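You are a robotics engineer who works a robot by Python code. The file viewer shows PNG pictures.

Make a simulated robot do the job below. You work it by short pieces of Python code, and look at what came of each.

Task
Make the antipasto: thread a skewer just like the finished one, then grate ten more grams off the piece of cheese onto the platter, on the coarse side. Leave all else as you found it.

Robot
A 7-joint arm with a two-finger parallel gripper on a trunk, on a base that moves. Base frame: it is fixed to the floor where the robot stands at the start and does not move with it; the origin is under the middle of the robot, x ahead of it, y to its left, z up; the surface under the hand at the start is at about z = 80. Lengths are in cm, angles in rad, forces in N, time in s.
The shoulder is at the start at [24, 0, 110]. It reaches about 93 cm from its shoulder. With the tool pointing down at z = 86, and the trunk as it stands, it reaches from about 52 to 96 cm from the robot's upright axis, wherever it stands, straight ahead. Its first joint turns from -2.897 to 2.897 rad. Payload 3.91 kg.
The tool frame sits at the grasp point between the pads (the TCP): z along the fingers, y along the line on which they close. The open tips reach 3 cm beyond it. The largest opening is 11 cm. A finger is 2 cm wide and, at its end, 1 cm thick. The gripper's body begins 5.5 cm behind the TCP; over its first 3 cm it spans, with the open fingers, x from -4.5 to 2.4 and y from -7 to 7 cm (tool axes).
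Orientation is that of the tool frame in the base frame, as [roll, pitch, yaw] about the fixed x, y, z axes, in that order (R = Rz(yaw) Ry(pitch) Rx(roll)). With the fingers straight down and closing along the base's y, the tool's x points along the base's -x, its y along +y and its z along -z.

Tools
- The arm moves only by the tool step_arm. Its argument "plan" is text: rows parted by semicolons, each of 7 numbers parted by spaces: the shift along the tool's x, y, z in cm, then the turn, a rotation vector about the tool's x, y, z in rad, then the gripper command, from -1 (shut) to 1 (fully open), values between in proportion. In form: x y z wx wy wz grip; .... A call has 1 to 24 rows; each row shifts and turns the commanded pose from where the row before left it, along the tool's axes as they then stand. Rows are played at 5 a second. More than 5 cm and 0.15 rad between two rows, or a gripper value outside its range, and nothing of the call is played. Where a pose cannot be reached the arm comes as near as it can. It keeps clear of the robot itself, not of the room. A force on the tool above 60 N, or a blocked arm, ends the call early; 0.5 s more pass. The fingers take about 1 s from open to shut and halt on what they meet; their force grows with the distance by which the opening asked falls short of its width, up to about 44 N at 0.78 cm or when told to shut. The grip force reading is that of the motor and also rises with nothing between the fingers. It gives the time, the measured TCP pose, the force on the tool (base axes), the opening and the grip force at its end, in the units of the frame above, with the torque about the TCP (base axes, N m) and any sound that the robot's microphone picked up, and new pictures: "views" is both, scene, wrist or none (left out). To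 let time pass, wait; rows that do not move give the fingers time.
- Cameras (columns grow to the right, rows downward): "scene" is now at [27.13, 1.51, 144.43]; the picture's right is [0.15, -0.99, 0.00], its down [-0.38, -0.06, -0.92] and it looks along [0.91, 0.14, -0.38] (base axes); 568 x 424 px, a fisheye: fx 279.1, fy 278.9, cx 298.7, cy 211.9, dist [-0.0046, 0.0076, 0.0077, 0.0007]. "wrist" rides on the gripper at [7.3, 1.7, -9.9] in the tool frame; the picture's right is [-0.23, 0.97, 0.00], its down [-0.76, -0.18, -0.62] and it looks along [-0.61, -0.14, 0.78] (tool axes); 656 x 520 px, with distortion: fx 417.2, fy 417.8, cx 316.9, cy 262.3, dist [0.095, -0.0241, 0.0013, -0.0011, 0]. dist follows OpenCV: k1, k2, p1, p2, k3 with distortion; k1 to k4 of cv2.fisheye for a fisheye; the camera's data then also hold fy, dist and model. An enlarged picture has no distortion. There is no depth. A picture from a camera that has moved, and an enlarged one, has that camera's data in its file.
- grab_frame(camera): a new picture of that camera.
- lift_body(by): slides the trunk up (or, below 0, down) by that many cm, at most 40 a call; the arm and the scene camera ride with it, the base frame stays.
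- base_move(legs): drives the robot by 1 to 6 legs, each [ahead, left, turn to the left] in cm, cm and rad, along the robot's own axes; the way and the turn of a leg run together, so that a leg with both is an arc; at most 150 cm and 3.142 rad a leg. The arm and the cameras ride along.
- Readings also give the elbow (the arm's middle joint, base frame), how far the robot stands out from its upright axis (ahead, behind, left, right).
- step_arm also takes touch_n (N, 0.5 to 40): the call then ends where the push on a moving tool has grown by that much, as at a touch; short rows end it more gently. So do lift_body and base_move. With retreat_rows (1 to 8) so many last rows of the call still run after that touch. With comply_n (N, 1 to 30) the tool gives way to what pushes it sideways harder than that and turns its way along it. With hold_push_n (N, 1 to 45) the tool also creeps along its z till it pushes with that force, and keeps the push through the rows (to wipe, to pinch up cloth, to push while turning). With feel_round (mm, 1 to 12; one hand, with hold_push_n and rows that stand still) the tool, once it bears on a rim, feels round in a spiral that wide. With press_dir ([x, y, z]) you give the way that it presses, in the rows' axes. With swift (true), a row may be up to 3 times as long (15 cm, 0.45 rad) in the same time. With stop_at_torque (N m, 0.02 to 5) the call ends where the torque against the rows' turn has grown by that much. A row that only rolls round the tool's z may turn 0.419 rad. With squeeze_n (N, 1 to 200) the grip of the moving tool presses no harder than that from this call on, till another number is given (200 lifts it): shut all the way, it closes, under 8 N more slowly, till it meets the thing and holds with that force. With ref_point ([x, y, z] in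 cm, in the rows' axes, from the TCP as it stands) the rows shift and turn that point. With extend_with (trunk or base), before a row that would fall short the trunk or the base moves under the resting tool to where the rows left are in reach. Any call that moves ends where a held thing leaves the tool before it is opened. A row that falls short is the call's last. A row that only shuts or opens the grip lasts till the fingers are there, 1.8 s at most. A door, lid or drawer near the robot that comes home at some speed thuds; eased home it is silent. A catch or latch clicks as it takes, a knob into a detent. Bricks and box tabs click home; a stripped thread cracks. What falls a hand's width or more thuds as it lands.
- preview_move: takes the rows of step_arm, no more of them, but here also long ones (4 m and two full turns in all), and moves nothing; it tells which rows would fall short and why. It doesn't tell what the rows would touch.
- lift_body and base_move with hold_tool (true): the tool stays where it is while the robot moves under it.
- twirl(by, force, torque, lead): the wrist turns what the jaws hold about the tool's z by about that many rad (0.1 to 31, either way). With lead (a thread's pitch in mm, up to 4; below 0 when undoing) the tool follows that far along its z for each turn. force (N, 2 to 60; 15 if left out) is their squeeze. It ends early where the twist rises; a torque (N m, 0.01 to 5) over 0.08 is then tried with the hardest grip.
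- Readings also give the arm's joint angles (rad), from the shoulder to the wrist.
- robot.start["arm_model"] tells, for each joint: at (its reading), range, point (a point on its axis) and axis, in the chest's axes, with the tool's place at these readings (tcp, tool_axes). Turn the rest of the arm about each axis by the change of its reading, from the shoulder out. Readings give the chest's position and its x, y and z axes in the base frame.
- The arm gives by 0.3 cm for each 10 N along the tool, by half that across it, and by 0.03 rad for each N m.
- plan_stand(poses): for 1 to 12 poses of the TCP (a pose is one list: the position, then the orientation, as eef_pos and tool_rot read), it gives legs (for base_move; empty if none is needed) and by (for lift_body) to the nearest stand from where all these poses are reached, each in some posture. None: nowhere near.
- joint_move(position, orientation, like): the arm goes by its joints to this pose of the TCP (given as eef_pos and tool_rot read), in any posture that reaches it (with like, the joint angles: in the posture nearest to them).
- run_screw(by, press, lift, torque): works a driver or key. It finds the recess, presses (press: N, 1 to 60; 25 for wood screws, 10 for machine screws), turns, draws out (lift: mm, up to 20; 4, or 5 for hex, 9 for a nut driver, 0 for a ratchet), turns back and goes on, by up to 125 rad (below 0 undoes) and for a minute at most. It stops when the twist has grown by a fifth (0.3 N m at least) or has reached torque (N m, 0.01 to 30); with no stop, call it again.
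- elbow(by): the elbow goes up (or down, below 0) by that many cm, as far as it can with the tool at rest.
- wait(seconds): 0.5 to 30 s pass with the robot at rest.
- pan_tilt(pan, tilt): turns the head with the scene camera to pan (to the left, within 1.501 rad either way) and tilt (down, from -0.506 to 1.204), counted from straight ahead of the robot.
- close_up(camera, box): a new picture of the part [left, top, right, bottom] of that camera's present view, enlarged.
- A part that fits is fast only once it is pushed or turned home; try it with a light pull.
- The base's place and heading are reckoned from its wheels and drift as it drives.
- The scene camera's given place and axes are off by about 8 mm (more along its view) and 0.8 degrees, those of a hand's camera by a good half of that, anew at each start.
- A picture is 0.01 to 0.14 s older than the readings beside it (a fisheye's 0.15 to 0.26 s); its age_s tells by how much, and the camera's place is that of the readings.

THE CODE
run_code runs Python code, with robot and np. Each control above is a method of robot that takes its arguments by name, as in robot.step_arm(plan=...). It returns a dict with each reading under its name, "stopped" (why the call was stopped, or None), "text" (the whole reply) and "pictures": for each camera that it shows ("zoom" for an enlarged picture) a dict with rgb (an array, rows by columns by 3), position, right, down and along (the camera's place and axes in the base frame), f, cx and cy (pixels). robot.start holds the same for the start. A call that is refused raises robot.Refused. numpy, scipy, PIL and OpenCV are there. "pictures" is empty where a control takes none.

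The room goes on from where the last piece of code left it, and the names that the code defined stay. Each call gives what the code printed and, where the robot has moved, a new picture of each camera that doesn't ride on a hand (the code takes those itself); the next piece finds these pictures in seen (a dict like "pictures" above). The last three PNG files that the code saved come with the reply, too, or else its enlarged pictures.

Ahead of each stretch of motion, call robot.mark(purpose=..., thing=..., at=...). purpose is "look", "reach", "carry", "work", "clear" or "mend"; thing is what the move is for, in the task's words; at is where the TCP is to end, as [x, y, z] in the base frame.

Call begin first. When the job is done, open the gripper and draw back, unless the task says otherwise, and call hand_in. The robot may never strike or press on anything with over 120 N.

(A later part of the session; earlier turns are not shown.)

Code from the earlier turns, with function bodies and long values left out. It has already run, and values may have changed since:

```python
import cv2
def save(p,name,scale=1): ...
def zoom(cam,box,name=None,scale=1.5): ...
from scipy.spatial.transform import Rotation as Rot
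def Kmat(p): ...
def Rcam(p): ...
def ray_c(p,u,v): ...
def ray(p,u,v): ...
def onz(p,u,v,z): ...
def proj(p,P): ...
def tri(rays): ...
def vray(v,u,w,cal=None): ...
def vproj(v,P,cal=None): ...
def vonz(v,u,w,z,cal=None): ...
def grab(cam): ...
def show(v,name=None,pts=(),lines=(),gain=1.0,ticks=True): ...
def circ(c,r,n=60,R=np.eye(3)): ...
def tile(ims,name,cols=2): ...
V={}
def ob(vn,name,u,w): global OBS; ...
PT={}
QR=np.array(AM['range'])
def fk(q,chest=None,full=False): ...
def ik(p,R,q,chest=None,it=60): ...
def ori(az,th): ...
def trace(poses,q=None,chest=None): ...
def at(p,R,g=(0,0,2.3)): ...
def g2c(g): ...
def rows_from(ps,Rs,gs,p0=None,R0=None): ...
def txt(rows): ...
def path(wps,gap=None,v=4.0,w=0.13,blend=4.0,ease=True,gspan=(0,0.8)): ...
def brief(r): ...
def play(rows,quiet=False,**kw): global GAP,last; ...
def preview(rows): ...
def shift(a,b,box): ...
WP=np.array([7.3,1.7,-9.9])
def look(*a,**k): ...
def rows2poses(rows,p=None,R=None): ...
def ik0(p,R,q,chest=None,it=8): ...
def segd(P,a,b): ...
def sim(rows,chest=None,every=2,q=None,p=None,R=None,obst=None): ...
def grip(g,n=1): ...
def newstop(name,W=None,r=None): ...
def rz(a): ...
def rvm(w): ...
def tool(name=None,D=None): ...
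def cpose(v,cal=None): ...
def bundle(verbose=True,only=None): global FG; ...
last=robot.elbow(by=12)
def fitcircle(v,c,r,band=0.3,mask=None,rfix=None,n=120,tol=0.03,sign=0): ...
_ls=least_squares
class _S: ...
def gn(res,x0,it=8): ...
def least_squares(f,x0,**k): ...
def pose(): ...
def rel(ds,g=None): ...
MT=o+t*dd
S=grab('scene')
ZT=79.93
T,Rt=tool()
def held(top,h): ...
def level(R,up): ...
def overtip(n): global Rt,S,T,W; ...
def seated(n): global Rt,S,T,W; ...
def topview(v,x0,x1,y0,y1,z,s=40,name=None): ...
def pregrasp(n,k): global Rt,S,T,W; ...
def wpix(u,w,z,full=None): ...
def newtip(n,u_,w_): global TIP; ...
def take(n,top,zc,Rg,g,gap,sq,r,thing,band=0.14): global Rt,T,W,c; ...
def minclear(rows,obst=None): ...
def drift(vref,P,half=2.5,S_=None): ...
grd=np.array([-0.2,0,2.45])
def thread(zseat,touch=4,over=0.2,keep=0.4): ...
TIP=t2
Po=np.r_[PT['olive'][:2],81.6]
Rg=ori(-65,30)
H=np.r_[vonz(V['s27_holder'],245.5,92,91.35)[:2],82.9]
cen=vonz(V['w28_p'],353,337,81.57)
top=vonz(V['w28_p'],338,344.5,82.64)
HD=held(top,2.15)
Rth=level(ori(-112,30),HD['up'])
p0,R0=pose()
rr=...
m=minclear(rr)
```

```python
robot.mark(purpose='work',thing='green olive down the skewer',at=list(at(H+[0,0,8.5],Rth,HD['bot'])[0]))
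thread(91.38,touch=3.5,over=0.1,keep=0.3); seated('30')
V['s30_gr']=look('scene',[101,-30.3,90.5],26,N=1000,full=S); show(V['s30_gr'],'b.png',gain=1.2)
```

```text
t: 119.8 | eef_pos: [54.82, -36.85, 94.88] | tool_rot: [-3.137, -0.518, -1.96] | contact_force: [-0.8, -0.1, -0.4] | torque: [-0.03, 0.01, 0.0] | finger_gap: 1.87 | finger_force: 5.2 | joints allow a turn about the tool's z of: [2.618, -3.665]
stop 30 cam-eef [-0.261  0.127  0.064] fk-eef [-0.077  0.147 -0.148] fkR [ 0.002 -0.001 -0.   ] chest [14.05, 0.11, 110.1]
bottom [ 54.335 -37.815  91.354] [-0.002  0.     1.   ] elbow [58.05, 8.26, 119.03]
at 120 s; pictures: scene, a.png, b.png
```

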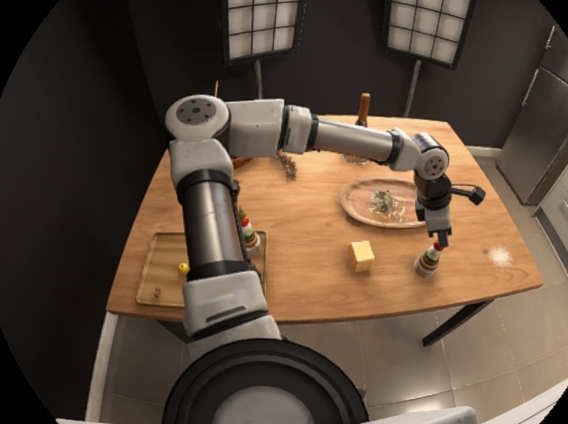

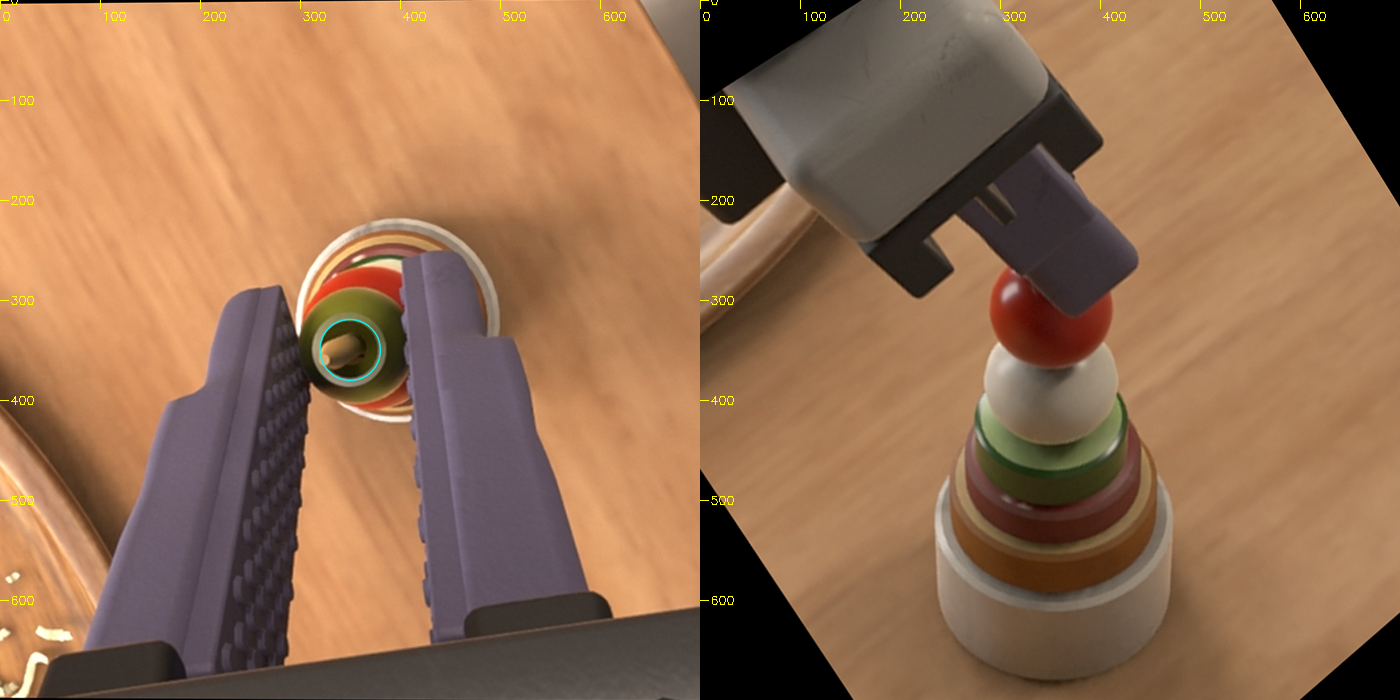

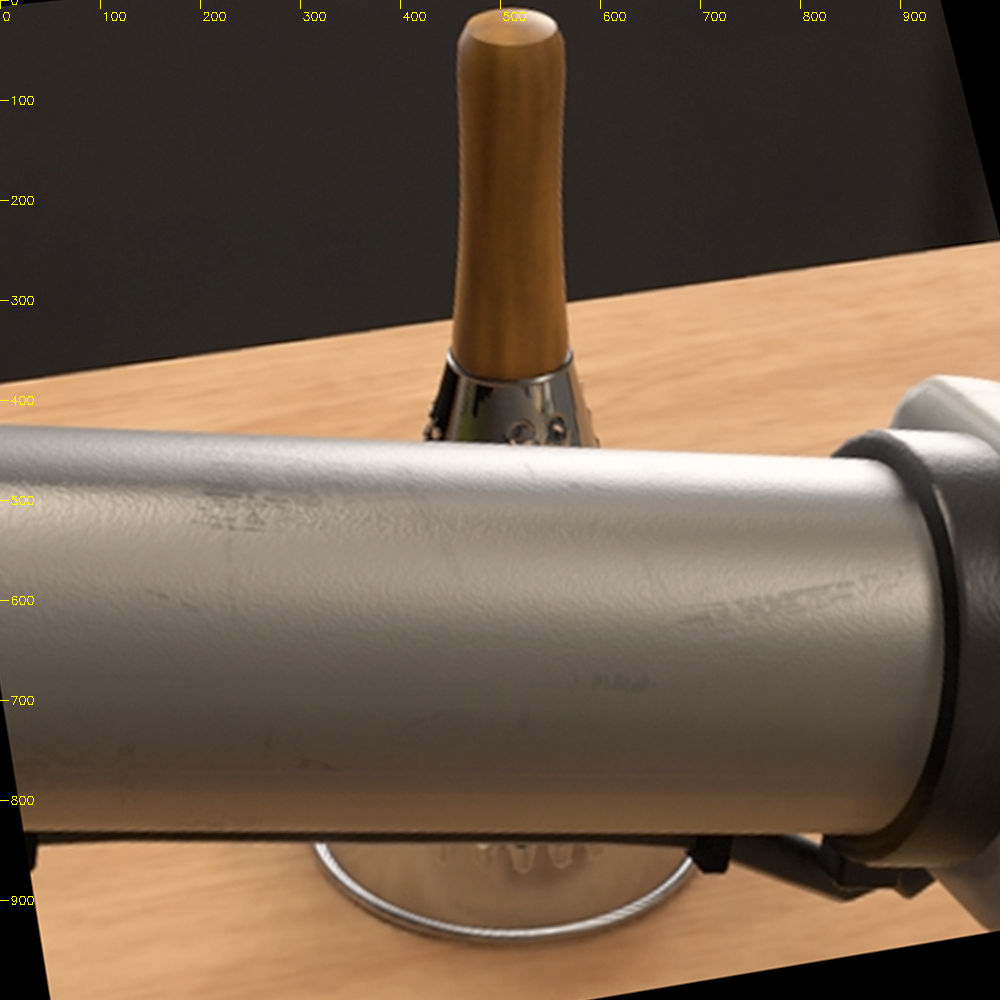

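```python
vg=V['s_grater']
a,b,c_=vonz(vg,203,636,ZT+.15),vonz(vg,549,634,ZT+.15),vonz(vg,376,741,ZT+.05); GC=(a+b)/2; print('base',GC,np.linalg.norm(a-b)/2,np.linalg.norm(c_-GC))
def onaxis(v,u_,w_,C):
    o,d_=vray(v,u_,w_); t=((C[:2]-o[:2])@d_[:2])/(d_[:2]@d_[:2]); return o+t*d_
vd=np.r_[(GC-cpose(vg)[0])[:2],0]; vd/=np.linalg.norm(vd); GC=c_+vd*np.linalg.norm(a-b)/2; print(GC)
a,b=onaxis(vg,316,232,GC),onaxis(vg,427,230,GC); print('cone top',(a+b)/2,np.linalg.norm(a-b)/2)
v=V['s30_gr']; print('handle top',onaxis(v,511,28,GC),[ (onaxis(v,l,w_,GC)[2].round(1),np.linalg.norm(onaxis(v,l,w_,GC)-onaxis(v,r_,w_,GC)).round(2)) for l,r_,w_ in[(457,566,60),(461,562,180),(454,567,350)]])
ZC=(a+b)[2]/2
def oncone(v,u_,w_,C,z0=None,r0=5.35,r1=1.5,h=None):
    z0=ZT if z0 is None else z0; h=h or ZC-ZT
    o,d_=vray(v,u_,w_); t=np.arange(3,130,0.005); P=o+np.outer(t,d_); f=np.linalg.norm(P[:,:2]-C[:2],axis=1)-(r0+(r1-r0)*(P[:,2]-z0)/h); i=np.argmax(f<0) if (f<0).any() else f.argmin()
    return round(np.degrees(np.arctan2(*(P[i,:2]-C[:2])[::-1]))%360),round(P[i,2]-z0,1)
print([oncone(vg,*p_,GC) for p_ in[(324,644),(355,648),(388,649),(420,645),(450,636),(476,625),(497,611),(512,594),(382,300),(414,296),(352,477),(466,450),(237,595),(270,470)]])
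vc=V['s_cheese']; bn=[vonz(vc,*p_,ZT) for p_ in[(392,620),(591,513),(200,375)]]; print('cheese bottom',bn)
hz=onaxis(vc,388,456,bn[0])[2]; print(hz,onaxis(vc,598,338,bn[1])); print('top',[vonz(vc,*p_,hz) for p_ in[(388,456),(598,338),(434,143),(222,246)]],onaxis(vc,191,283,bn[2]))
topview(V['s_platter'],62,90,-56,-16,81.0,s=25,name='a.png')
print('rim',tri([vray(V['w3_pl'],533,386),vray(V['s3_pl'],569,343)]))
V['s30_ch']=look('scene',[58.8,-20.5,82],11,N=900,full=S); show(V['s30_ch'],'b.png',gain=1.1)
```

```text
base [100.869 -30.59   80.08 ] 5.467313885716607 5.252903549585481
[101.084 -30.63   79.98 ]
cone top [101.038 -30.66   94.557] 1.6215065115915086
handle top [101.085 -30.628 103.709] [(np.float64(102.9), np.float64(2.65)), (np.float64(99.6), np.float64(2.5)), (np.float64(94.8), np.float64(2.87))]
[(140, np.float64(2.9)), (152, np.float64(2.9)), (164, np.float64(2.8)), (177, np.float64(2.8)), (189, np.float64(2.9)), (201, np.float64(2.8)), (214, np.float64(2.8)), (226, np.float64(2.8)), (170, np.float64(13.3)), (202, np.float64(13.2)), (148, np.float64(8.1)), (219, np.float64(8.0)), (93, np.float64(2.9)), (95, np.float64(7.3))]
cheese bottom [array([ 55.868, -19.065,  79.93 ]), array([ 56.033, -23.233,  79.93 ]), array([ 62.108, -18.56 ,  79.93 ])]
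85.25660598016955 [ 56.078 -23.166  85.445]
top [array([ 55.883, -19.039,  85.257]), array([ 56.186, -23.239,  85.257]), array([ 61.091, -22.887,  85.257]), array([ 60.972, -18.669,  85.257])] [ 62.116 -18.542  82.847]
rim (array([ 70.049, -37.985,  80.786]), [0.006527215800744099, 0.0065272158007594954])
at 120 s; pictures: a.png, b.png
```

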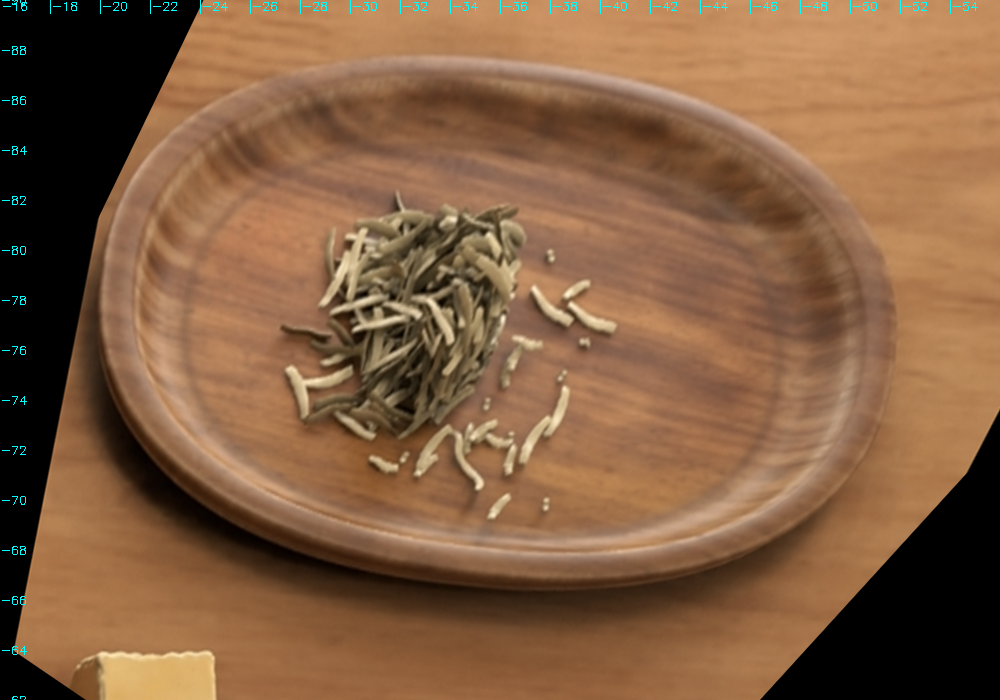

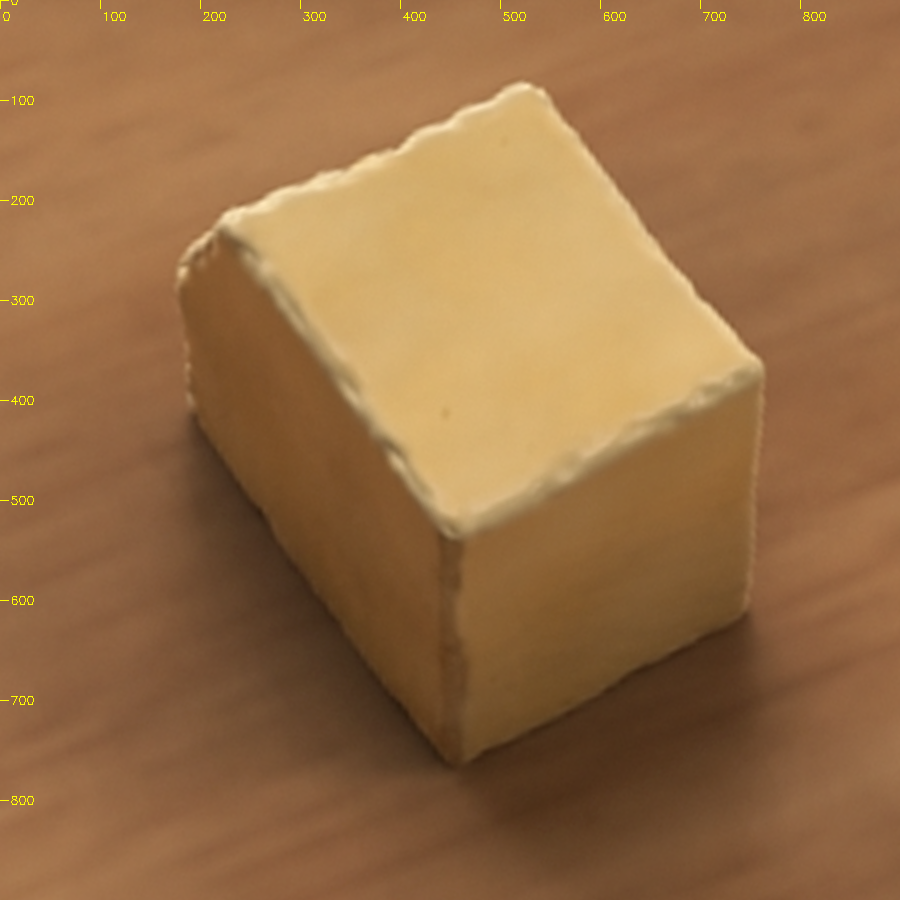

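```python
ggr=np.array([0,0,1.0]); Rg=ori(0,60); Pg=np.r_[GC[:2],100.2]; p0,R0=pose(); NT=np.array([54.3,-37.8,95.6])
rr=path([(p0-5*R0[:,2]+[0.5,1,0],R0),at(Pg+[-10,-0.5,1.5],ori(-14,56),ggr),at(Pg+[-5.5,0,0.5],Rg,ggr)],blend=3,v=4.2,w=0.14); print(len(rr),minclear(rr),minclear(rr[3:],NT)); sim(rr,every=4); preview(rr)
assert len(rr)<=24
robot.mark(purpose='clear',thing='green olive on the skewer',at=list(p0-5*R0[:,2]))
play(grip(4.0),quiet=True)
robot.mark(purpose='reach',thing='grater handle',at=list(at(Pg,Rg,ggr)[0]))
play([r_[:6]+[g2c(min(6.5,4+0.3*i))] for i,r_ in enumerate(rr)]); print(last['elbow'],last['joint angles'])
W=grab('wrist'); newstop('31',W); S=grab('scene'); T,Rt=tool(); save(W,'a.png',1.5)
V['s31_new']=look('scene',[54.3,-37.8,88],17,N=700,full=S); V['s31_model']=look('scene',[64.6,6.2,88.5],17,N=700,full=S)
tile([show(V['s31_new'],gain=1.2),cv2.resize(show(V['s_model'],gain=1.2),(700,700))],'b.png')
```

```text
18 [23.813 22.706 32.233 42.157 -0.   ] [38.459 20.554  3.155 13.042 -0.   ]
0 [ 55.2 -35.8  96.3] [-0.37  1.85  1.63  2.03  1.15  0.91  0.41] e0.0 elbow [ 58.   9. 120.] ['up 24 fore 23 hand 37 cam 46']
4 [ 64.8 -32.9 100. ] [-0.52  1.95  1.64  2.01  1.27  0.73  0.11] e0.0 elbow [ 55.  14. 123.] ['up 29 fore 25 hand 33 cam 43']
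8 [ 75.1 -32.1 100.9] [-0.46  2.11  1.84  1.91  1.7   0.5  -0.67] e0.0 elbow [ 54.  11. 128.] ['up 32 fore 27 hand 32 cam 42']
12 [ 85.5 -31.3 101.8] [-0.32  2.03  1.89  1.7   2.12  0.75 -1.32] e0.0 elbow [ 56.   7. 125.] ['up 29 fore 26 hand 35 cam 45']
16 [ 94.3 -30.7 101.3] [-0.09  1.91  1.98  1.35  2.25  1.02 -1.61] e0.0 elbow [ 59.  -0. 121.] ['up 25 fore 25 hand 41 cam 48']
17 [ 94.7 -30.6 101.2] [-0.07  1.9   1.98  1.32  2.26  1.04 -1.62] e0.0 elbow [ 59.  -1. 120.] ['up 25 fore 25 hand 41 cam 48']
18 rows: every row is in reach
t: 124.7 | eef_pos: [94.78, -30.64, 101.2] | tool_rot: [3.131, -1.043, 0.003] | contact_force: [1.3, -0.2, 0.8] | torque: [0.02, 0.0, 0.0] | finger_gap: 6.38 | finger_force: 0.0 | joints allow a turn about the tool's z of: [4.712, -1.92]
[60.03, 0.84, 115.31] [-0.126, 1.737, 1.747, 1.318, 2.414, 1.152, -1.475]
stop 31 cam-eef [-0.024  0.101  0.024] fk-eef [0.03  0.047 0.046] fkR [ 0.001 -0.001  0.002] chest [13.93, -0.03, 110.1]
at 125 s; pictures: scene, a.png, b.png
```

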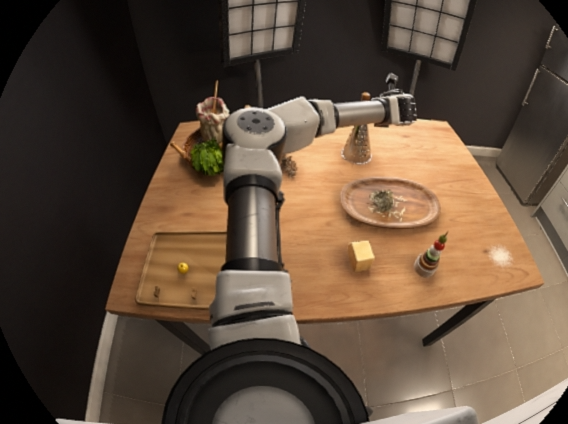

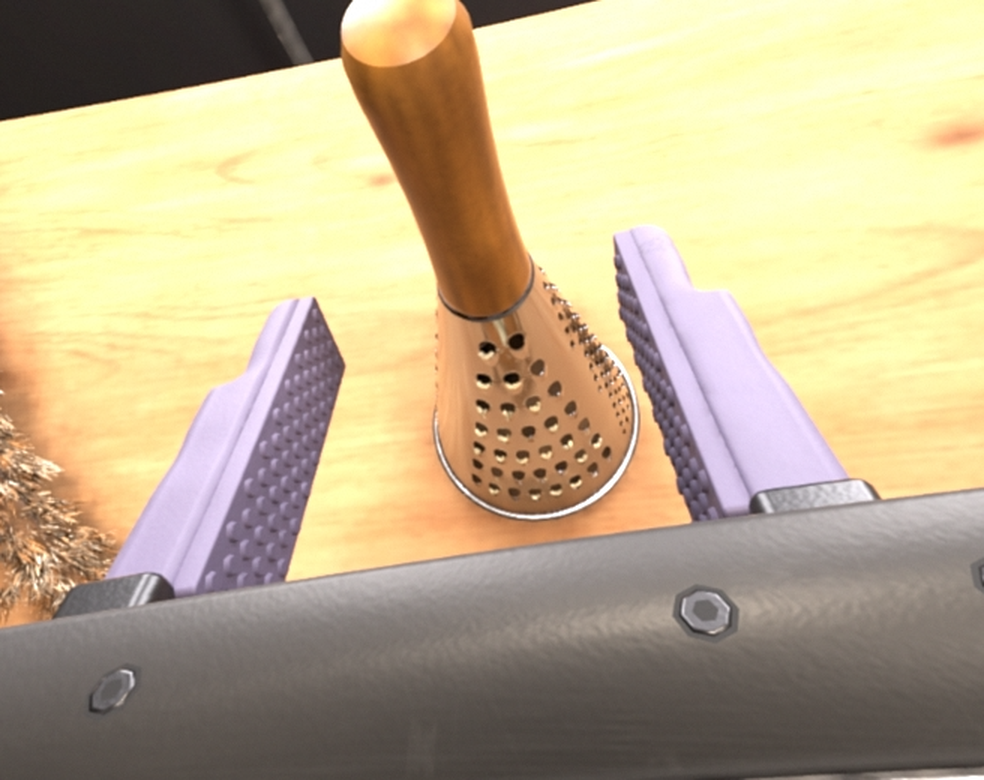

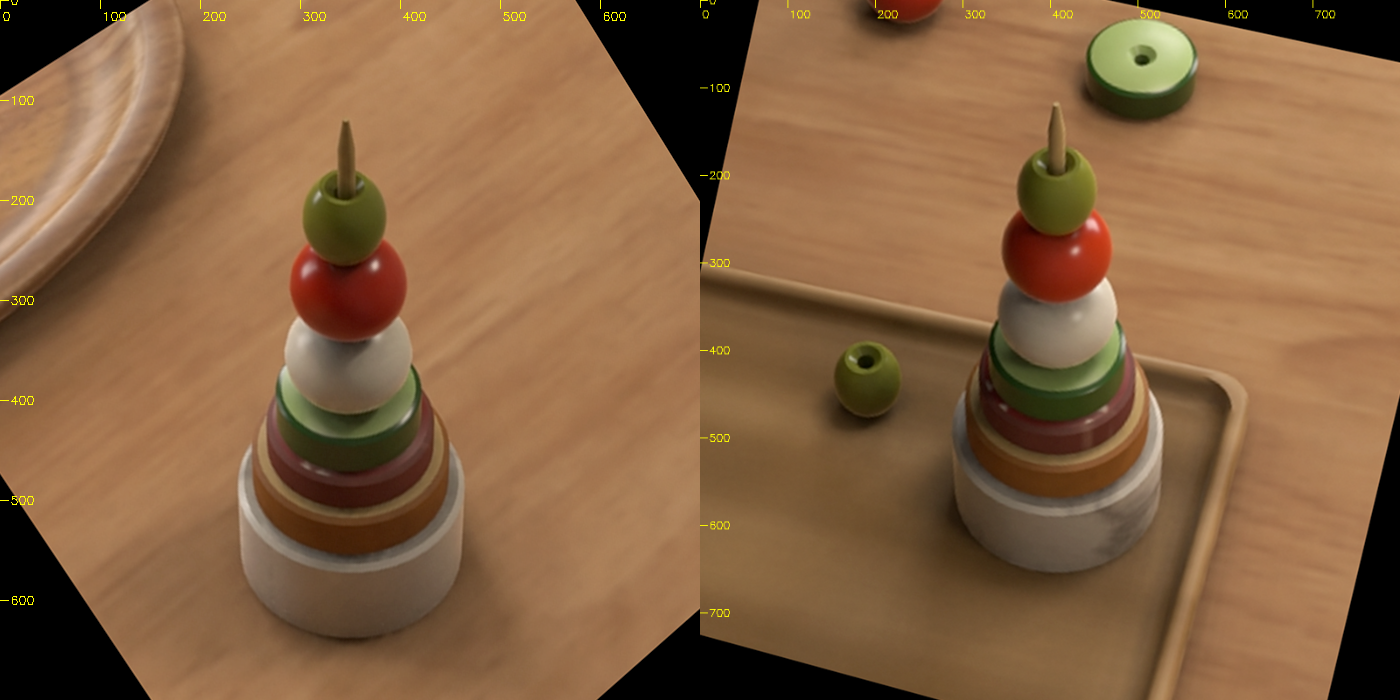

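```python
v=V['w31_gr']=look('wrist',GC+[0,0,5],14,N=900,full=W); c=fitcircle(v,np.r_[GC[:2],ZT+0.15],5.4,0.45,mask=lambda u,w:w>480); print(c)
def conelines(C,z0,phi=None):
    L=[circ([C[0],C[1],z0+.15],5.47),circ([C[0],C[1],z0+14.6],1.62),circ([C[0],C[1],z0+23.77],1.1)]
    return L
show(v,'a.png',lines=conelines(GC,ZT),gain=0.8)
v=V['w31_top']=look('wrist',np.r_[GC[:2],102.5],5,N=600,full=W); show(v,'b.png',lines=conelines(GC,ZT),gain=0.8)
print([ (k,last[k]) for k in last if 'force' in k])
```

```text
(array([101.319, -30.576,  80.08 ]), np.float64(5.282474682581305), 65, 69)
[('contact_force', [1.3, -0.2, 0.8]), ('finger_force', 0.0)]
at 125 s; pictures: a.png, b.png
```

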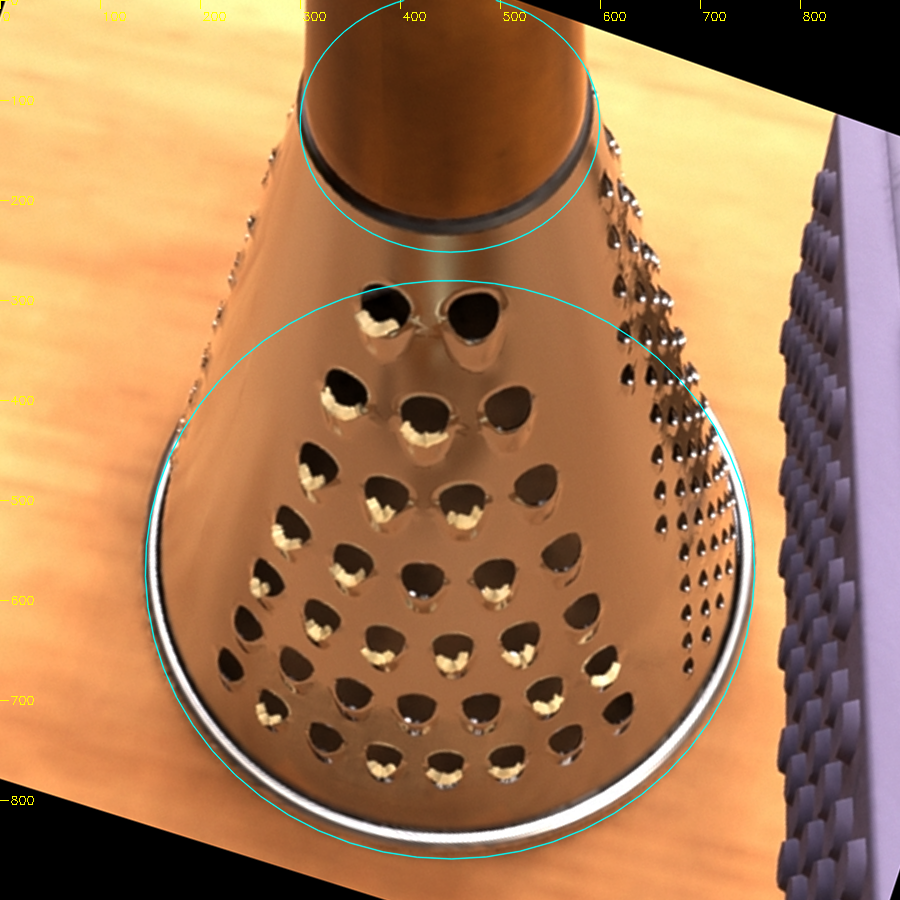

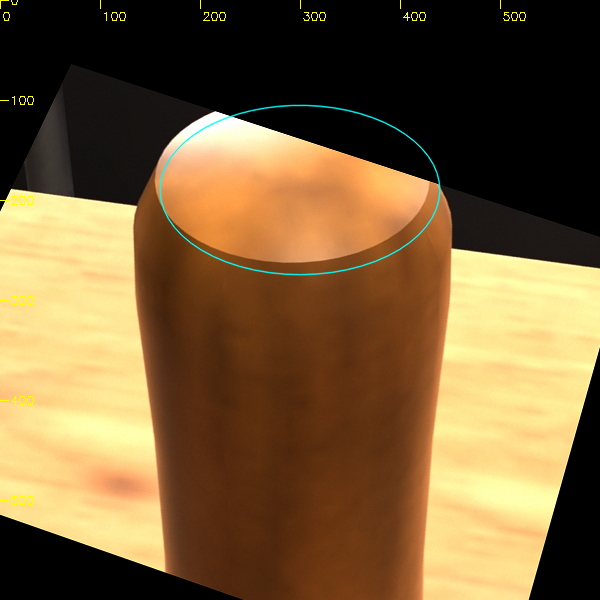

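```python
GC0=np.array([101.27,-30.58,ZT]); print([oncone(V['w31_gr'],*p_,GC0) for p_ in[(230,664),(619,708),(384,300),(473,315)]])
Pg=np.r_[GC0[:2],100.2]; tg=at(Pg,Rg,ggr)
play(path([tg],gap=4.2,v=2.2)+grip(0,2),squeeze_n=30)
W=grab('wrist'); newstop('32',W); T,Rt=tool(); GPICK=(T.copy(),Rt.copy()); assert 2.2<last['finger_gap']<2.8
gb=Rt.T@(GC0-T); print(gb); gup=Rt.T@np.array([0,0,1.]); gup[1]=0; gb[1]=0
GP=np.array([75.9,-41.2,80.6]); Rp=level(ori(-95,60),gup)
robot.mark(purpose='carry',thing='grater onto the platter',at=list(at(GP,Rp,gb)[0]))
rr=path([(T+[-0.5,0,5],Rt),at(GP+[0.5,-0.2,4.5],ori(-90,60),gb),at(GP+[0,0,1.4],Rp,gb)],blend=2,v=3.5,w=0.13); print(len(rr),minclear(rr),minclear(rr,NT))
play(rr); print(last['elbow'],last['joint angles'])
W=grab('wrist'); newstop('33',W); S=grab('scene'); T,Rt=tool(); save(W,'a.png',1.5); print(T+Rt@gb)
v=V['s33']=look('scene',GP+[0,2,3],24,N=900,full=S); show(v,'b.png',lines=[circ(T+Rt@gb+[0,0,.15],5.45),circ(GP,5.45)])
```

```text
[(139, np.float64(2.8)), (225, np.float64(2.8)), (166, np.float64(13.3)), (198, np.float64(13.2))]
t: 127.5 | eef_pos: [100.45, -30.61, 100.56] | tool_rot: [-3.14, -1.051, 0.0] | contact_force: [-0.7, 0.3, 0.0] | mean force: [-0.17, -0.18, -0.18] | torque: [0.03, -0.03, 0.0] | finger_gap: 2.44 | finger_force: 25.7 | joints allow a turn about the tool's z of: [4.538, -1.92]
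stop 32 cam-eef [-0.035  0.134  0.214] fk-eef [-0.121  0.04   0.046] fkR [ 0.001 -0.001  0.001] chest [13.94, -0.04, 110.1]
[-17.565   0.043  10.986]
17 [11.153 10.775 34.994 45.746 -0.   ] [39.955 31.598 22.951 28.55  -0.   ]
t: 131.4 | eef_pos: [75.95, -40.45, 102.74] | tool_rot: [3.137, -1.05, -1.649] | contact_force: [-0.5, -0.9, -1.4] | torque: [-0.01, -0.03, 0.0] | finger_gap: 2.44 | finger_force: 26.2 | joints allow a turn about the tool's z of: [2.269, -4.712]
[59.0, 7.97, 106.47] [-0.314, 1.447, 1.36, 1.471, 1.115, 0.88, 0.691]
stop 33 cam-eef [-0.057  0.057 -0.013] fk-eef [-0.081  0.004 -0.202] fkR [ 0.002  0.003 -0.001] chest [14.03, -0.05, 109.97]
[ 75.826 -41.207  82.032]
at 132 s; pictures: scene, a.png, b.png
```

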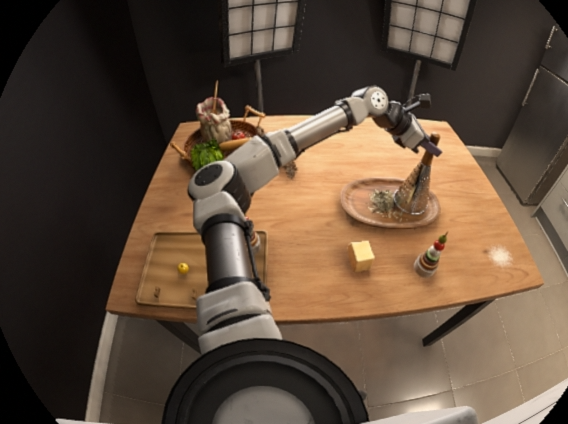

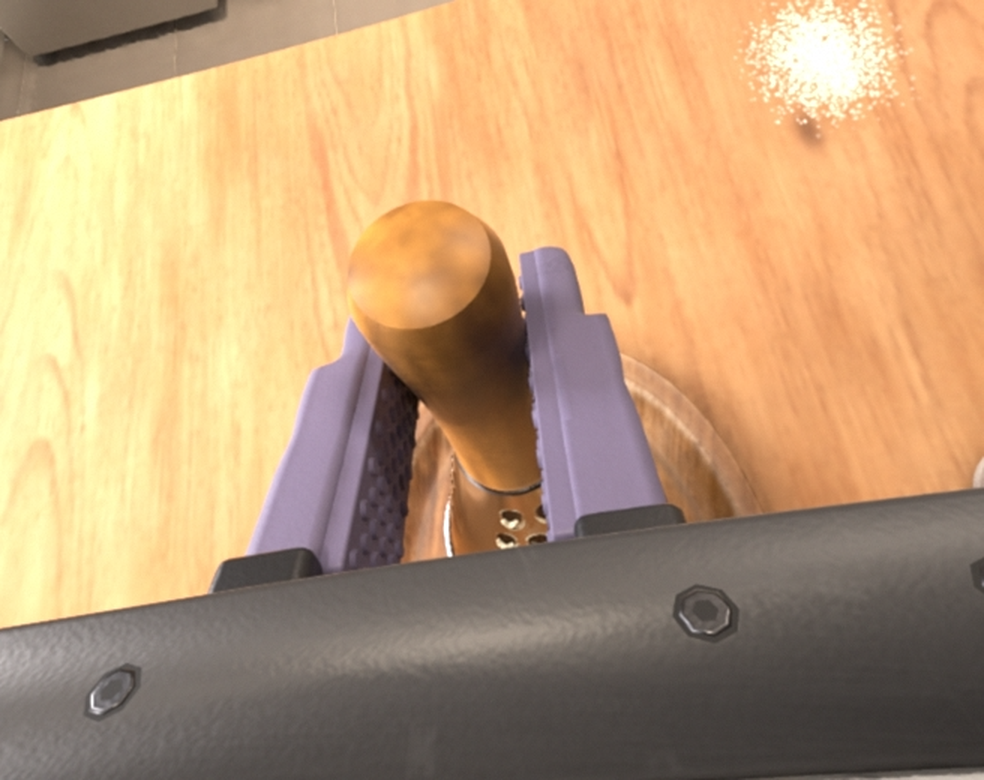

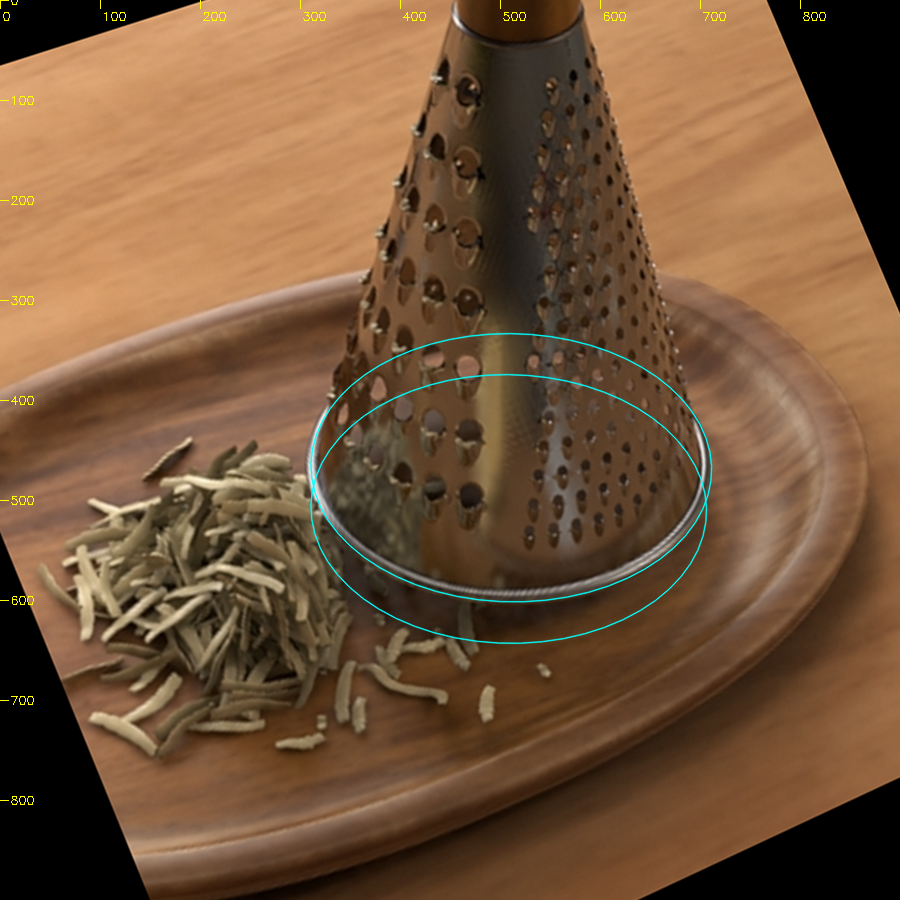

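```python
play(rel([(0,0,-.4),(0,0,-.4),(0,0,-.3)]+[(0,0,-.17)]*6),touch_n=4); print(last['elbow'])
W=grab('wrist'); newstop('34',W); S=grab('scene'); T,Rt=tool(); print(T+Rt@gb)
v=V['s34']=look('scene',GP+[0,2,3],24,N=900,full=S); show(v,'b.png',lines=[circ(T+Rt@gb+[0,0,.15],5.4)])
print(fitcircle(v,T+Rt@gb+[0,0,.2],5.3,0.4,mask=lambda u,w:w>500))
```

```text
STOPPED stopped in row 7: the force on the tool changed by as much as was asked; the commanded pose now lies on the row's line, as far along as the tool got
t: 133.8 | eef_pos: [75.9, -40.45, 101.57] | tool_rot: [3.136, -1.05, -1.65] | contact_force: [0.2, 0.0, 1.0] | torque: [0.03, 0.01, 0.01] | finger_gap: 2.44 | finger_force: 25.8 | joints allow a turn about the tool's z of: [2.269, -4.712] | stopped in row 7: the force on the tool changed by as much as was asked; the commanded pose now lies on the row's line, as far along as the tool got
[59.05, 7.64, 105.65]
stop 34 cam-eef [ 0.082  0.058 -0.01 ] fk-eef [ 0.052  0.023 -0.213] fkR [ 0.002  0.001 -0.   ] chest [14.01, -0.04, 109.97]
[ 75.81  -41.222  80.864]
(array([ 75.934, -41.187,  81.064]), np.float64(5.289959688198089), 39, 56)
at 134 s; pictures: scene, b.png
```

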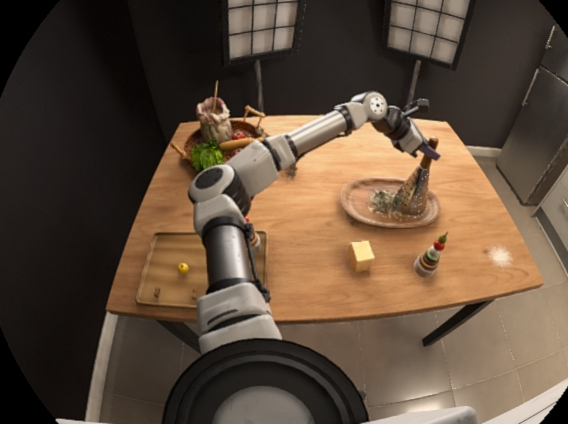

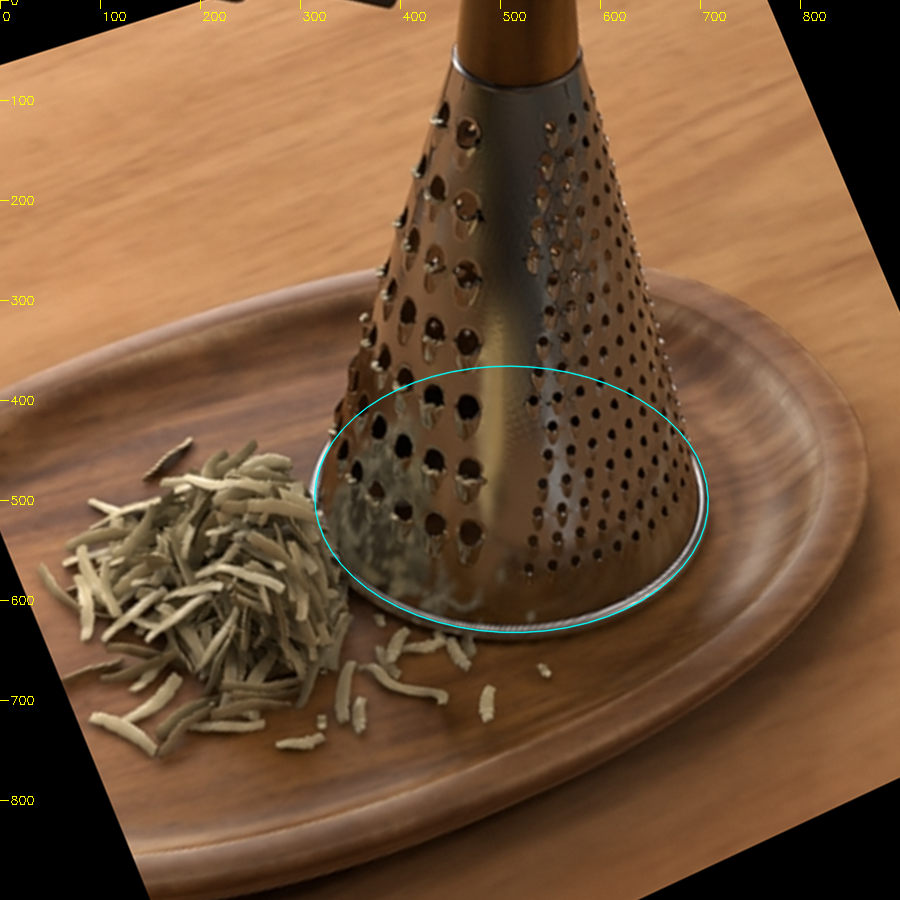

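```python
GP=np.array([75.9,-41.2,80.86]); CO=np.array([55.97,-21.15,ZT]); CAZ=4.0; RC0=rz(np.radians(CAZ))
Rc=ori(CAZ,50); Tc=CO+RC0@[1.0,0,4.13]; Tpre=Tc+RC0@[-0.5,0,5.5]
def ik_elbow(p,R,q,zel):
    f=lambda q_: (lambda P,Rr,pts,axs: np.r_[P-p,30*Rot.from_matrix(R@Rr.T).as_rotvec(),0.1*(pts[3][2]-zel)])(*fk(q_,None,True))
    s=_ls(f,np.clip(q,QR[:,0]+.011,QR[:,1]-.011),bounds=(QR[:,0]+.01,QR[:,1]-.01)); return s.x,np.abs(s.fun[:6]).max()
p0,R0=pose(); pb=p0-6.5*R0[:,2]; qb,_=ik0(pb,R0,last['joint angles'])
GT=np.r_[GP[:2],104.5]
for zel in(112,118,124):
    q1,e=ik_elbow(Tpre,Rc,np.array([-0.4,1.8,1.9,2.4,2.4,1.3,-1.2]),zel); print(zel,q1,e,fk(q1,None,True)[2][3]); q2,e2=ik0(Tc,Rc,q1); print('   grasp',q2,e2,fk(q2,None,True)[2][3])
q1,e=ik_elbow(Tpre,Rc,q1,119)
for s in np.linspace(0,1,9):
    P,Rr,pts,_=fk(qb+(q1-qb)*s,None,True); print(P.round(1),pts[3].round(0),[(round(segd(M,pts[3],pts[5])),round(segd(M,pts[5],P+3*Rr[:,2])),round(np.linalg.norm(P+Rr@WP-M))) for M in(MT,NT,GT)])
print(robot.plan_stand(poses=[list(Tpre)+list(Rot.from_matrix(Rc).as_euler('xyz')),list(Tc)+list(Rot.from_matrix(Rc).as_euler('xyz'))])['text'])
```

```text
112 [-0.302  1.656  1.868  2.52   2.419  1.919 -2.261] 2.1316282072803006e-14 [ 59.344   7.434 112.   ]
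   grasp [-0.272  1.598  2.036  2.456  2.562  1.867 -2.308] 3.160130730834384e-14 [ 59.566   6.589 109.38 ]
118 [-0.241  1.83   1.938  2.52   2.321  1.79  -2.399] 5.92589863335597e-14 [ 58.899   5.139 118.   ]
   grasp [-0.189  1.75   2.106  2.456  2.465  1.765 -2.452] 1.6928380652666624e-14 [ 59.691   3.677 114.611]
124 [-0.155  2.014  2.033  2.52   2.238  1.638 -2.53 ] 3.0805290923477713e-13 [ 57.292   1.965 124.   ]
   grasp [-0.085  1.902  2.198  2.456  2.381  1.645 -2.591] 3.166509851469398e-14 [ 58.837   0.057 119.746]
[ 76.4 -34.8 104.8] [ 58.  12. 107.] [(11, 32, 42), (37, 23, 30), (26, 4, 16)]
[ 71.  -35.8 100. ] [ 58.  11. 108.] [(13, 33, 43), (31, 17, 24), (22, 9, 12)]
[ 66.7 -35.   95.6] [ 59.  10. 110.] [(14, 35, 44), (26, 12, 18), (20, 13, 10)]
[ 63.5 -33.   92.1] [ 59.   9. 111.] [(15, 35, 43), (21, 11, 14), (20, 17, 11)]
[ 61.3 -30.5  89.5] [ 59.   8. 113.] [(16, 35, 42), (18, 10, 10), (23, 21, 14)]
[ 59.9 -27.8  88.1] [ 59.   7. 114.] [(18, 34, 39), (16, 10, 9), (26, 24, 17)]
[ 58.8 -25.2  87.7] [ 59.   6. 116.] [(19, 33, 37), (16, 12, 10), (31, 28, 20)]
[ 57.7 -23.   88.3] [ 59.   6. 117.] [(20, 31, 34), (18, 14, 12), (35, 30, 24)]
[ 56.5 -21.1  89.6] [ 59.   5. 119.] [(22, 29, 31), (22, 17, 16), (40, 31, 29)]
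legs: []
by: 0.0
at 137 s; pictures: scene
```

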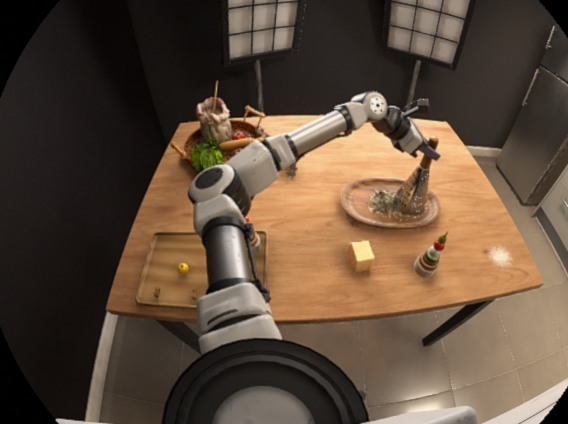

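```python
def path_from(p0,R0,*a,**k):
    global pose
    old=pose; pose=lambda:(p0,R0)
    try: return path(*a,**k)
    finally: pose=old
ch=np.array(last['chest position'])+[0,0,6]; p1=p0+[0,0,6]
wp=[(np.array([75,-31,107.]),ori(-88,57)),(np.array([61,-21.5,97.]),ori(-15,50)),(Tpre,Rc)]
rr=path_from(p1,R0,wp+[(Tc,Rc)],blend=3,v=4.2,w=0.14); sim(rr,chest=ch,p=p1,R=R0,obst=[MT,NT])
```

```text
0 [ 75.7 -38.6 107.5] [-0.37  1.44  1.38  1.53  1.14  0.86  0.67] e0.0 elbow [ 59.  10. 112.] ['up 16 fore 16 hand 36 cam 46', 'up 48 fore 36 hand 25 cam 32']
2 [ 74.5 -30.9 106.6] [-0.61  1.48  1.45  1.77  1.23  0.78  0.48] e0.0 elbow [ 56.  18. 113.] ['up 22 fore 18 hand 30 cam 40', 'up 52 fore 38 hand 24 cam 32']
4 [ 71.5 -28.6 104.5] [-0.72  1.67  1.63  2.04  1.65  0.52 -0.18] e0.0 elbow [ 53.  21. 119.] ['up 29 fore 21 hand 27 cam 37', 'up 53 fore 34 hand 21 cam 29']
6 [ 68.5 -26.6 102.4] [-0.77  1.61  1.63  2.25  2.22  0.74 -0.85] e0.0 elbow [ 52.  22. 117.] ['up 29 fore 21 hand 26 cam 35', 'up 53 fore 32 hand 19 cam 26']
8 [ 65.6 -24.6 100.3] [-0.75  1.51  1.65  2.4   2.49  1.1  -1.2 ] e0.0 elbow [ 53.  22. 113.] ['up 26 fore 20 hand 27 cam 34', 'up 52 fore 29 hand 18 cam 24']
10 [ 62.6 -22.6  98.1] [-0.67  1.45  1.71  2.5   2.63  1.46 -1.47] e0.0 elbow [ 54.  19. 111.] ['up 22 fore 19 hand 28 cam 33', 'up 52 fore 27 hand 18 cam 22']
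12 [ 59.3 -21.4  94.2] [-0.53  1.36  1.82  2.52  2.76  1.82 -1.74] e0.0 elbow [ 56.  15. 107.] ['up 16 fore 15 hand 28 cam 32', 'up 50 fore 24 hand 17 cam 19']
14 [ 56.7 -21.1  87.1] [-0.4   1.27  2.02  2.42  2.86  1.98 -2.02] e0.0 elbow [ 56.  10. 104.] ['up 11 fore 11 hand 30 cam 31', 'up 47 fore 21 hand 17 cam 16']
16 [ 57.  -21.1  84.1] [-0.36  1.31  2.11  2.37  2.86  1.91 -2.12] e0.0 elbow [ 57.   9. 105.] ['up 11 fore 11 hand 31 cam 31', 'up 47 fore 20 hand 18 cam 15']
at 137 s; pictures: none, as the robot has not moved
```

```python
qe,e=ik_elbow(p0,R0,np.array(last['joint angles']),119); print(qe,e)
wp=[(np.array([76,-31,104.5]),ori(-92,57)),(np.array([62,-21.3,95.5]),ori(-20,50)),(Tpre,Rc)]
rr=path(wp+[(Tc,Rc)],blend=3,v=4.2,w=0.14); sim(rr,q=qe,obst=[MT,NT,GT])
```

```text
[-0.303  1.85   1.843  1.474  0.285  0.592  1.182] 3.268496584496461e-13
0 [ 75.9 -38.7 102.1] [-0.34  1.87  1.84  1.51  0.28  0.6   1.18] e0.0 elbow [ 58.   8. 120.] ['up 24 fore 21 hand 33 cam 44', 'up 48 fore 33 hand 23 cam 28', 'up 55 fore 22 hand 3 cam 13']
2 [ 75.6 -31.2 104.1] [-0.54  1.97  1.82  1.66  0.27  0.59  1.14] e0.0 elbow [ 55.  14. 123.] ['up 29 fore 23 hand 29 cam 39', 'up 50 fore 38 hand 24 cam 31', 'up 61 fore 29 hand 10 cam 19']
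4 [ 72.7 -28.7 102.4] [-0.64  2.14  1.89  1.94  0.24  0.24  0.96] e0.0 elbow [ 51.  16. 128.] ['up 34 fore 23 hand 25 cam 36', 'up 50 fore 35 hand 22 cam 28', 'up 64 fore 31 hand 13 cam 20']
6 [ 69.8 -26.7 100.5] [-0.75  2.04  1.76  2.17  1.96  0.31 -0.85] e0.0 elbow [ 50.  19. 126.] ['up 34 fore 22 hand 24 cam 34', 'up 50 fore 32 hand 20 cam 26', 'up 65 fore 33 hand 16 cam 22']
8 [ 66.9 -24.7  98.7] [-0.78  1.85  1.65  2.35  2.3   0.76 -1.24] e0.0 elbow [ 51.  22. 120.] ['up 30 fore 21 hand 25 cam 33', 'up 50 fore 29 hand 18 cam 24', 'up 65 fore 35 hand 20 cam 23']
10 [ 64.  -22.7  96.8] [-0.73  1.8   1.66  2.48  2.42  1.13 -1.54] e0.0 elbow [ 53.  21. 118.] ['up 28 fore 21 hand 26 cam 31', 'up 50 fore 27 hand 18 cam 22', 'up 64 fore 37 hand 23 cam 25']
12 [ 61.  -21.3  94.4] [-0.59  1.77  1.72  2.55  2.46  1.49 -1.83] e0.0 elbow [ 55.  17. 116.] ['up 24 fore 20 hand 27 cam 31', 'up 50 fore 25 hand 18 cam 20', 'up 62 fore 39 hand 27 cam 27']
14 [ 57.5 -21.1  90.6] [-0.37  1.66  1.83  2.54  2.46  1.85 -2.14] e0.0 elbow [ 59.  10. 112.] ['up 17 fore 16 hand 29 cam 31', 'up 47 fore 22 hand 17 cam 17', 'up 54 fore 40 hand 31 cam 28']
16 [ 56.9 -21.1  84.8] [-0.29  1.57  2.    2.47  2.57  1.9  -2.27] e0.0 elbow [ 59.   7. 109.] ['up 13 fore 13 hand 31 cam 31', 'up 45 fore 21 hand 17 cam 15', 'up 51 fore 40 hand 34 cam 29']
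17 [ 57.  -21.1  84.1] [-0.29  1.56  2.02  2.46  2.59  1.89 -2.27] e0.0 elbow [ 59.   7. 108.] ['up 12 fore 12 hand 31 cam 31', 'up 45 fore 20 hand 18 cam 15', 'up 51 fore 40 hand 34 cam 29']
at 137 s; pictures: none, as the robot has not moved
```

```python
robot.mark(purpose='clear',thing='grater on the platter',at=[76,-31,104.5])
play(grip(6.5),quiet=True)
robot.mark(purpose='reach',thing='piece of cheese',at=list(Tc))
last=robot.elbow(by=14); print(last['elbow'],last['joint angles'])
wp=[(np.array([75.5,-31,103.5]),ori(-88,45)),(np.array([67,-24,98]),ori(-48,33)),(np.array([60,-21.3,94.]),ori(-12,43)),(Tpre,Rc)]
rr=path(wp,gap=6.5,blend=3.5,v=4.2,w=0.14); print(len(rr),minclear(rr),minclear(rr,NT),minclear(rr[2:],GT)); m=minclear(rr); assert m[:4].min()>12 and minclear(rr,GT)[3]>9
play(rr); print(last['elbow'],last['joint angles'])
W=grab('wrist'); newstop('35',W); S=grab('scene'); T,Rt=tool(); save(W,'a.png',1.5)
def cheeselines(O,R,L=6.25,w=2.1,h=5.35,prof=None):
    prof=prof or [(0,0),(L,0),(L,2.9),(L-1.15,h),(0,h),(0,0)]
    out=[[O+R@[a,s*w,b] for a,b in prof] for s in(-1,1)]+[[O+R@[a,s*w,b] for s in(-1,1)] for a,b in prof]
    return out
v=V['w35_ch']=look('wrist',CO+RC0@[3,0,3.5],11,N=900,full=W,up=None); show(v,'b.png',lines=cheeselines(CO,RC0))
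v=V['s35_gr']=look('scene',GP+[0,0,11],28,N=900,full=S); show(v,'c.png',lines=conelines(GP,GP[2]))
```

```text
[58.01, 7.2, 119.45] [-0.297, 1.859, 1.861, 1.471, 0.253, 0.588, 1.208]
17 [25.192 22.661 27.097 31.021 -0.   ] [46.224 21.821 16.678 16.51  -0.   ] [47.313 22.838  5.42  13.198 -0.   ]
t: 144.2 | eef_pos: [56.57, -21.07, 89.73] | tool_rot: [-3.14, -0.874, 0.062] | contact_force: [-0.3, 0.5, 0.3] | torque: [0.01, 0.01, -0.03] | finger_gap: 6.45 | finger_force: 0.0 | joints allow a turn about the tool's z of: [5.585, -0.873]
[58.71, 5.25, 119.09] [-0.236, 1.855, 1.951, 2.52, 2.318, 1.768, -2.409]
stop 35 cam-eef [0.006 0.153 0.014] fk-eef [ 0.048  0.04  -0.126] fkR [-0.001 -0.002  0.001] chest [14.02, -0.04, 109.95]
at 144 s; pictures: scene, a.png, b.png, c.png
```

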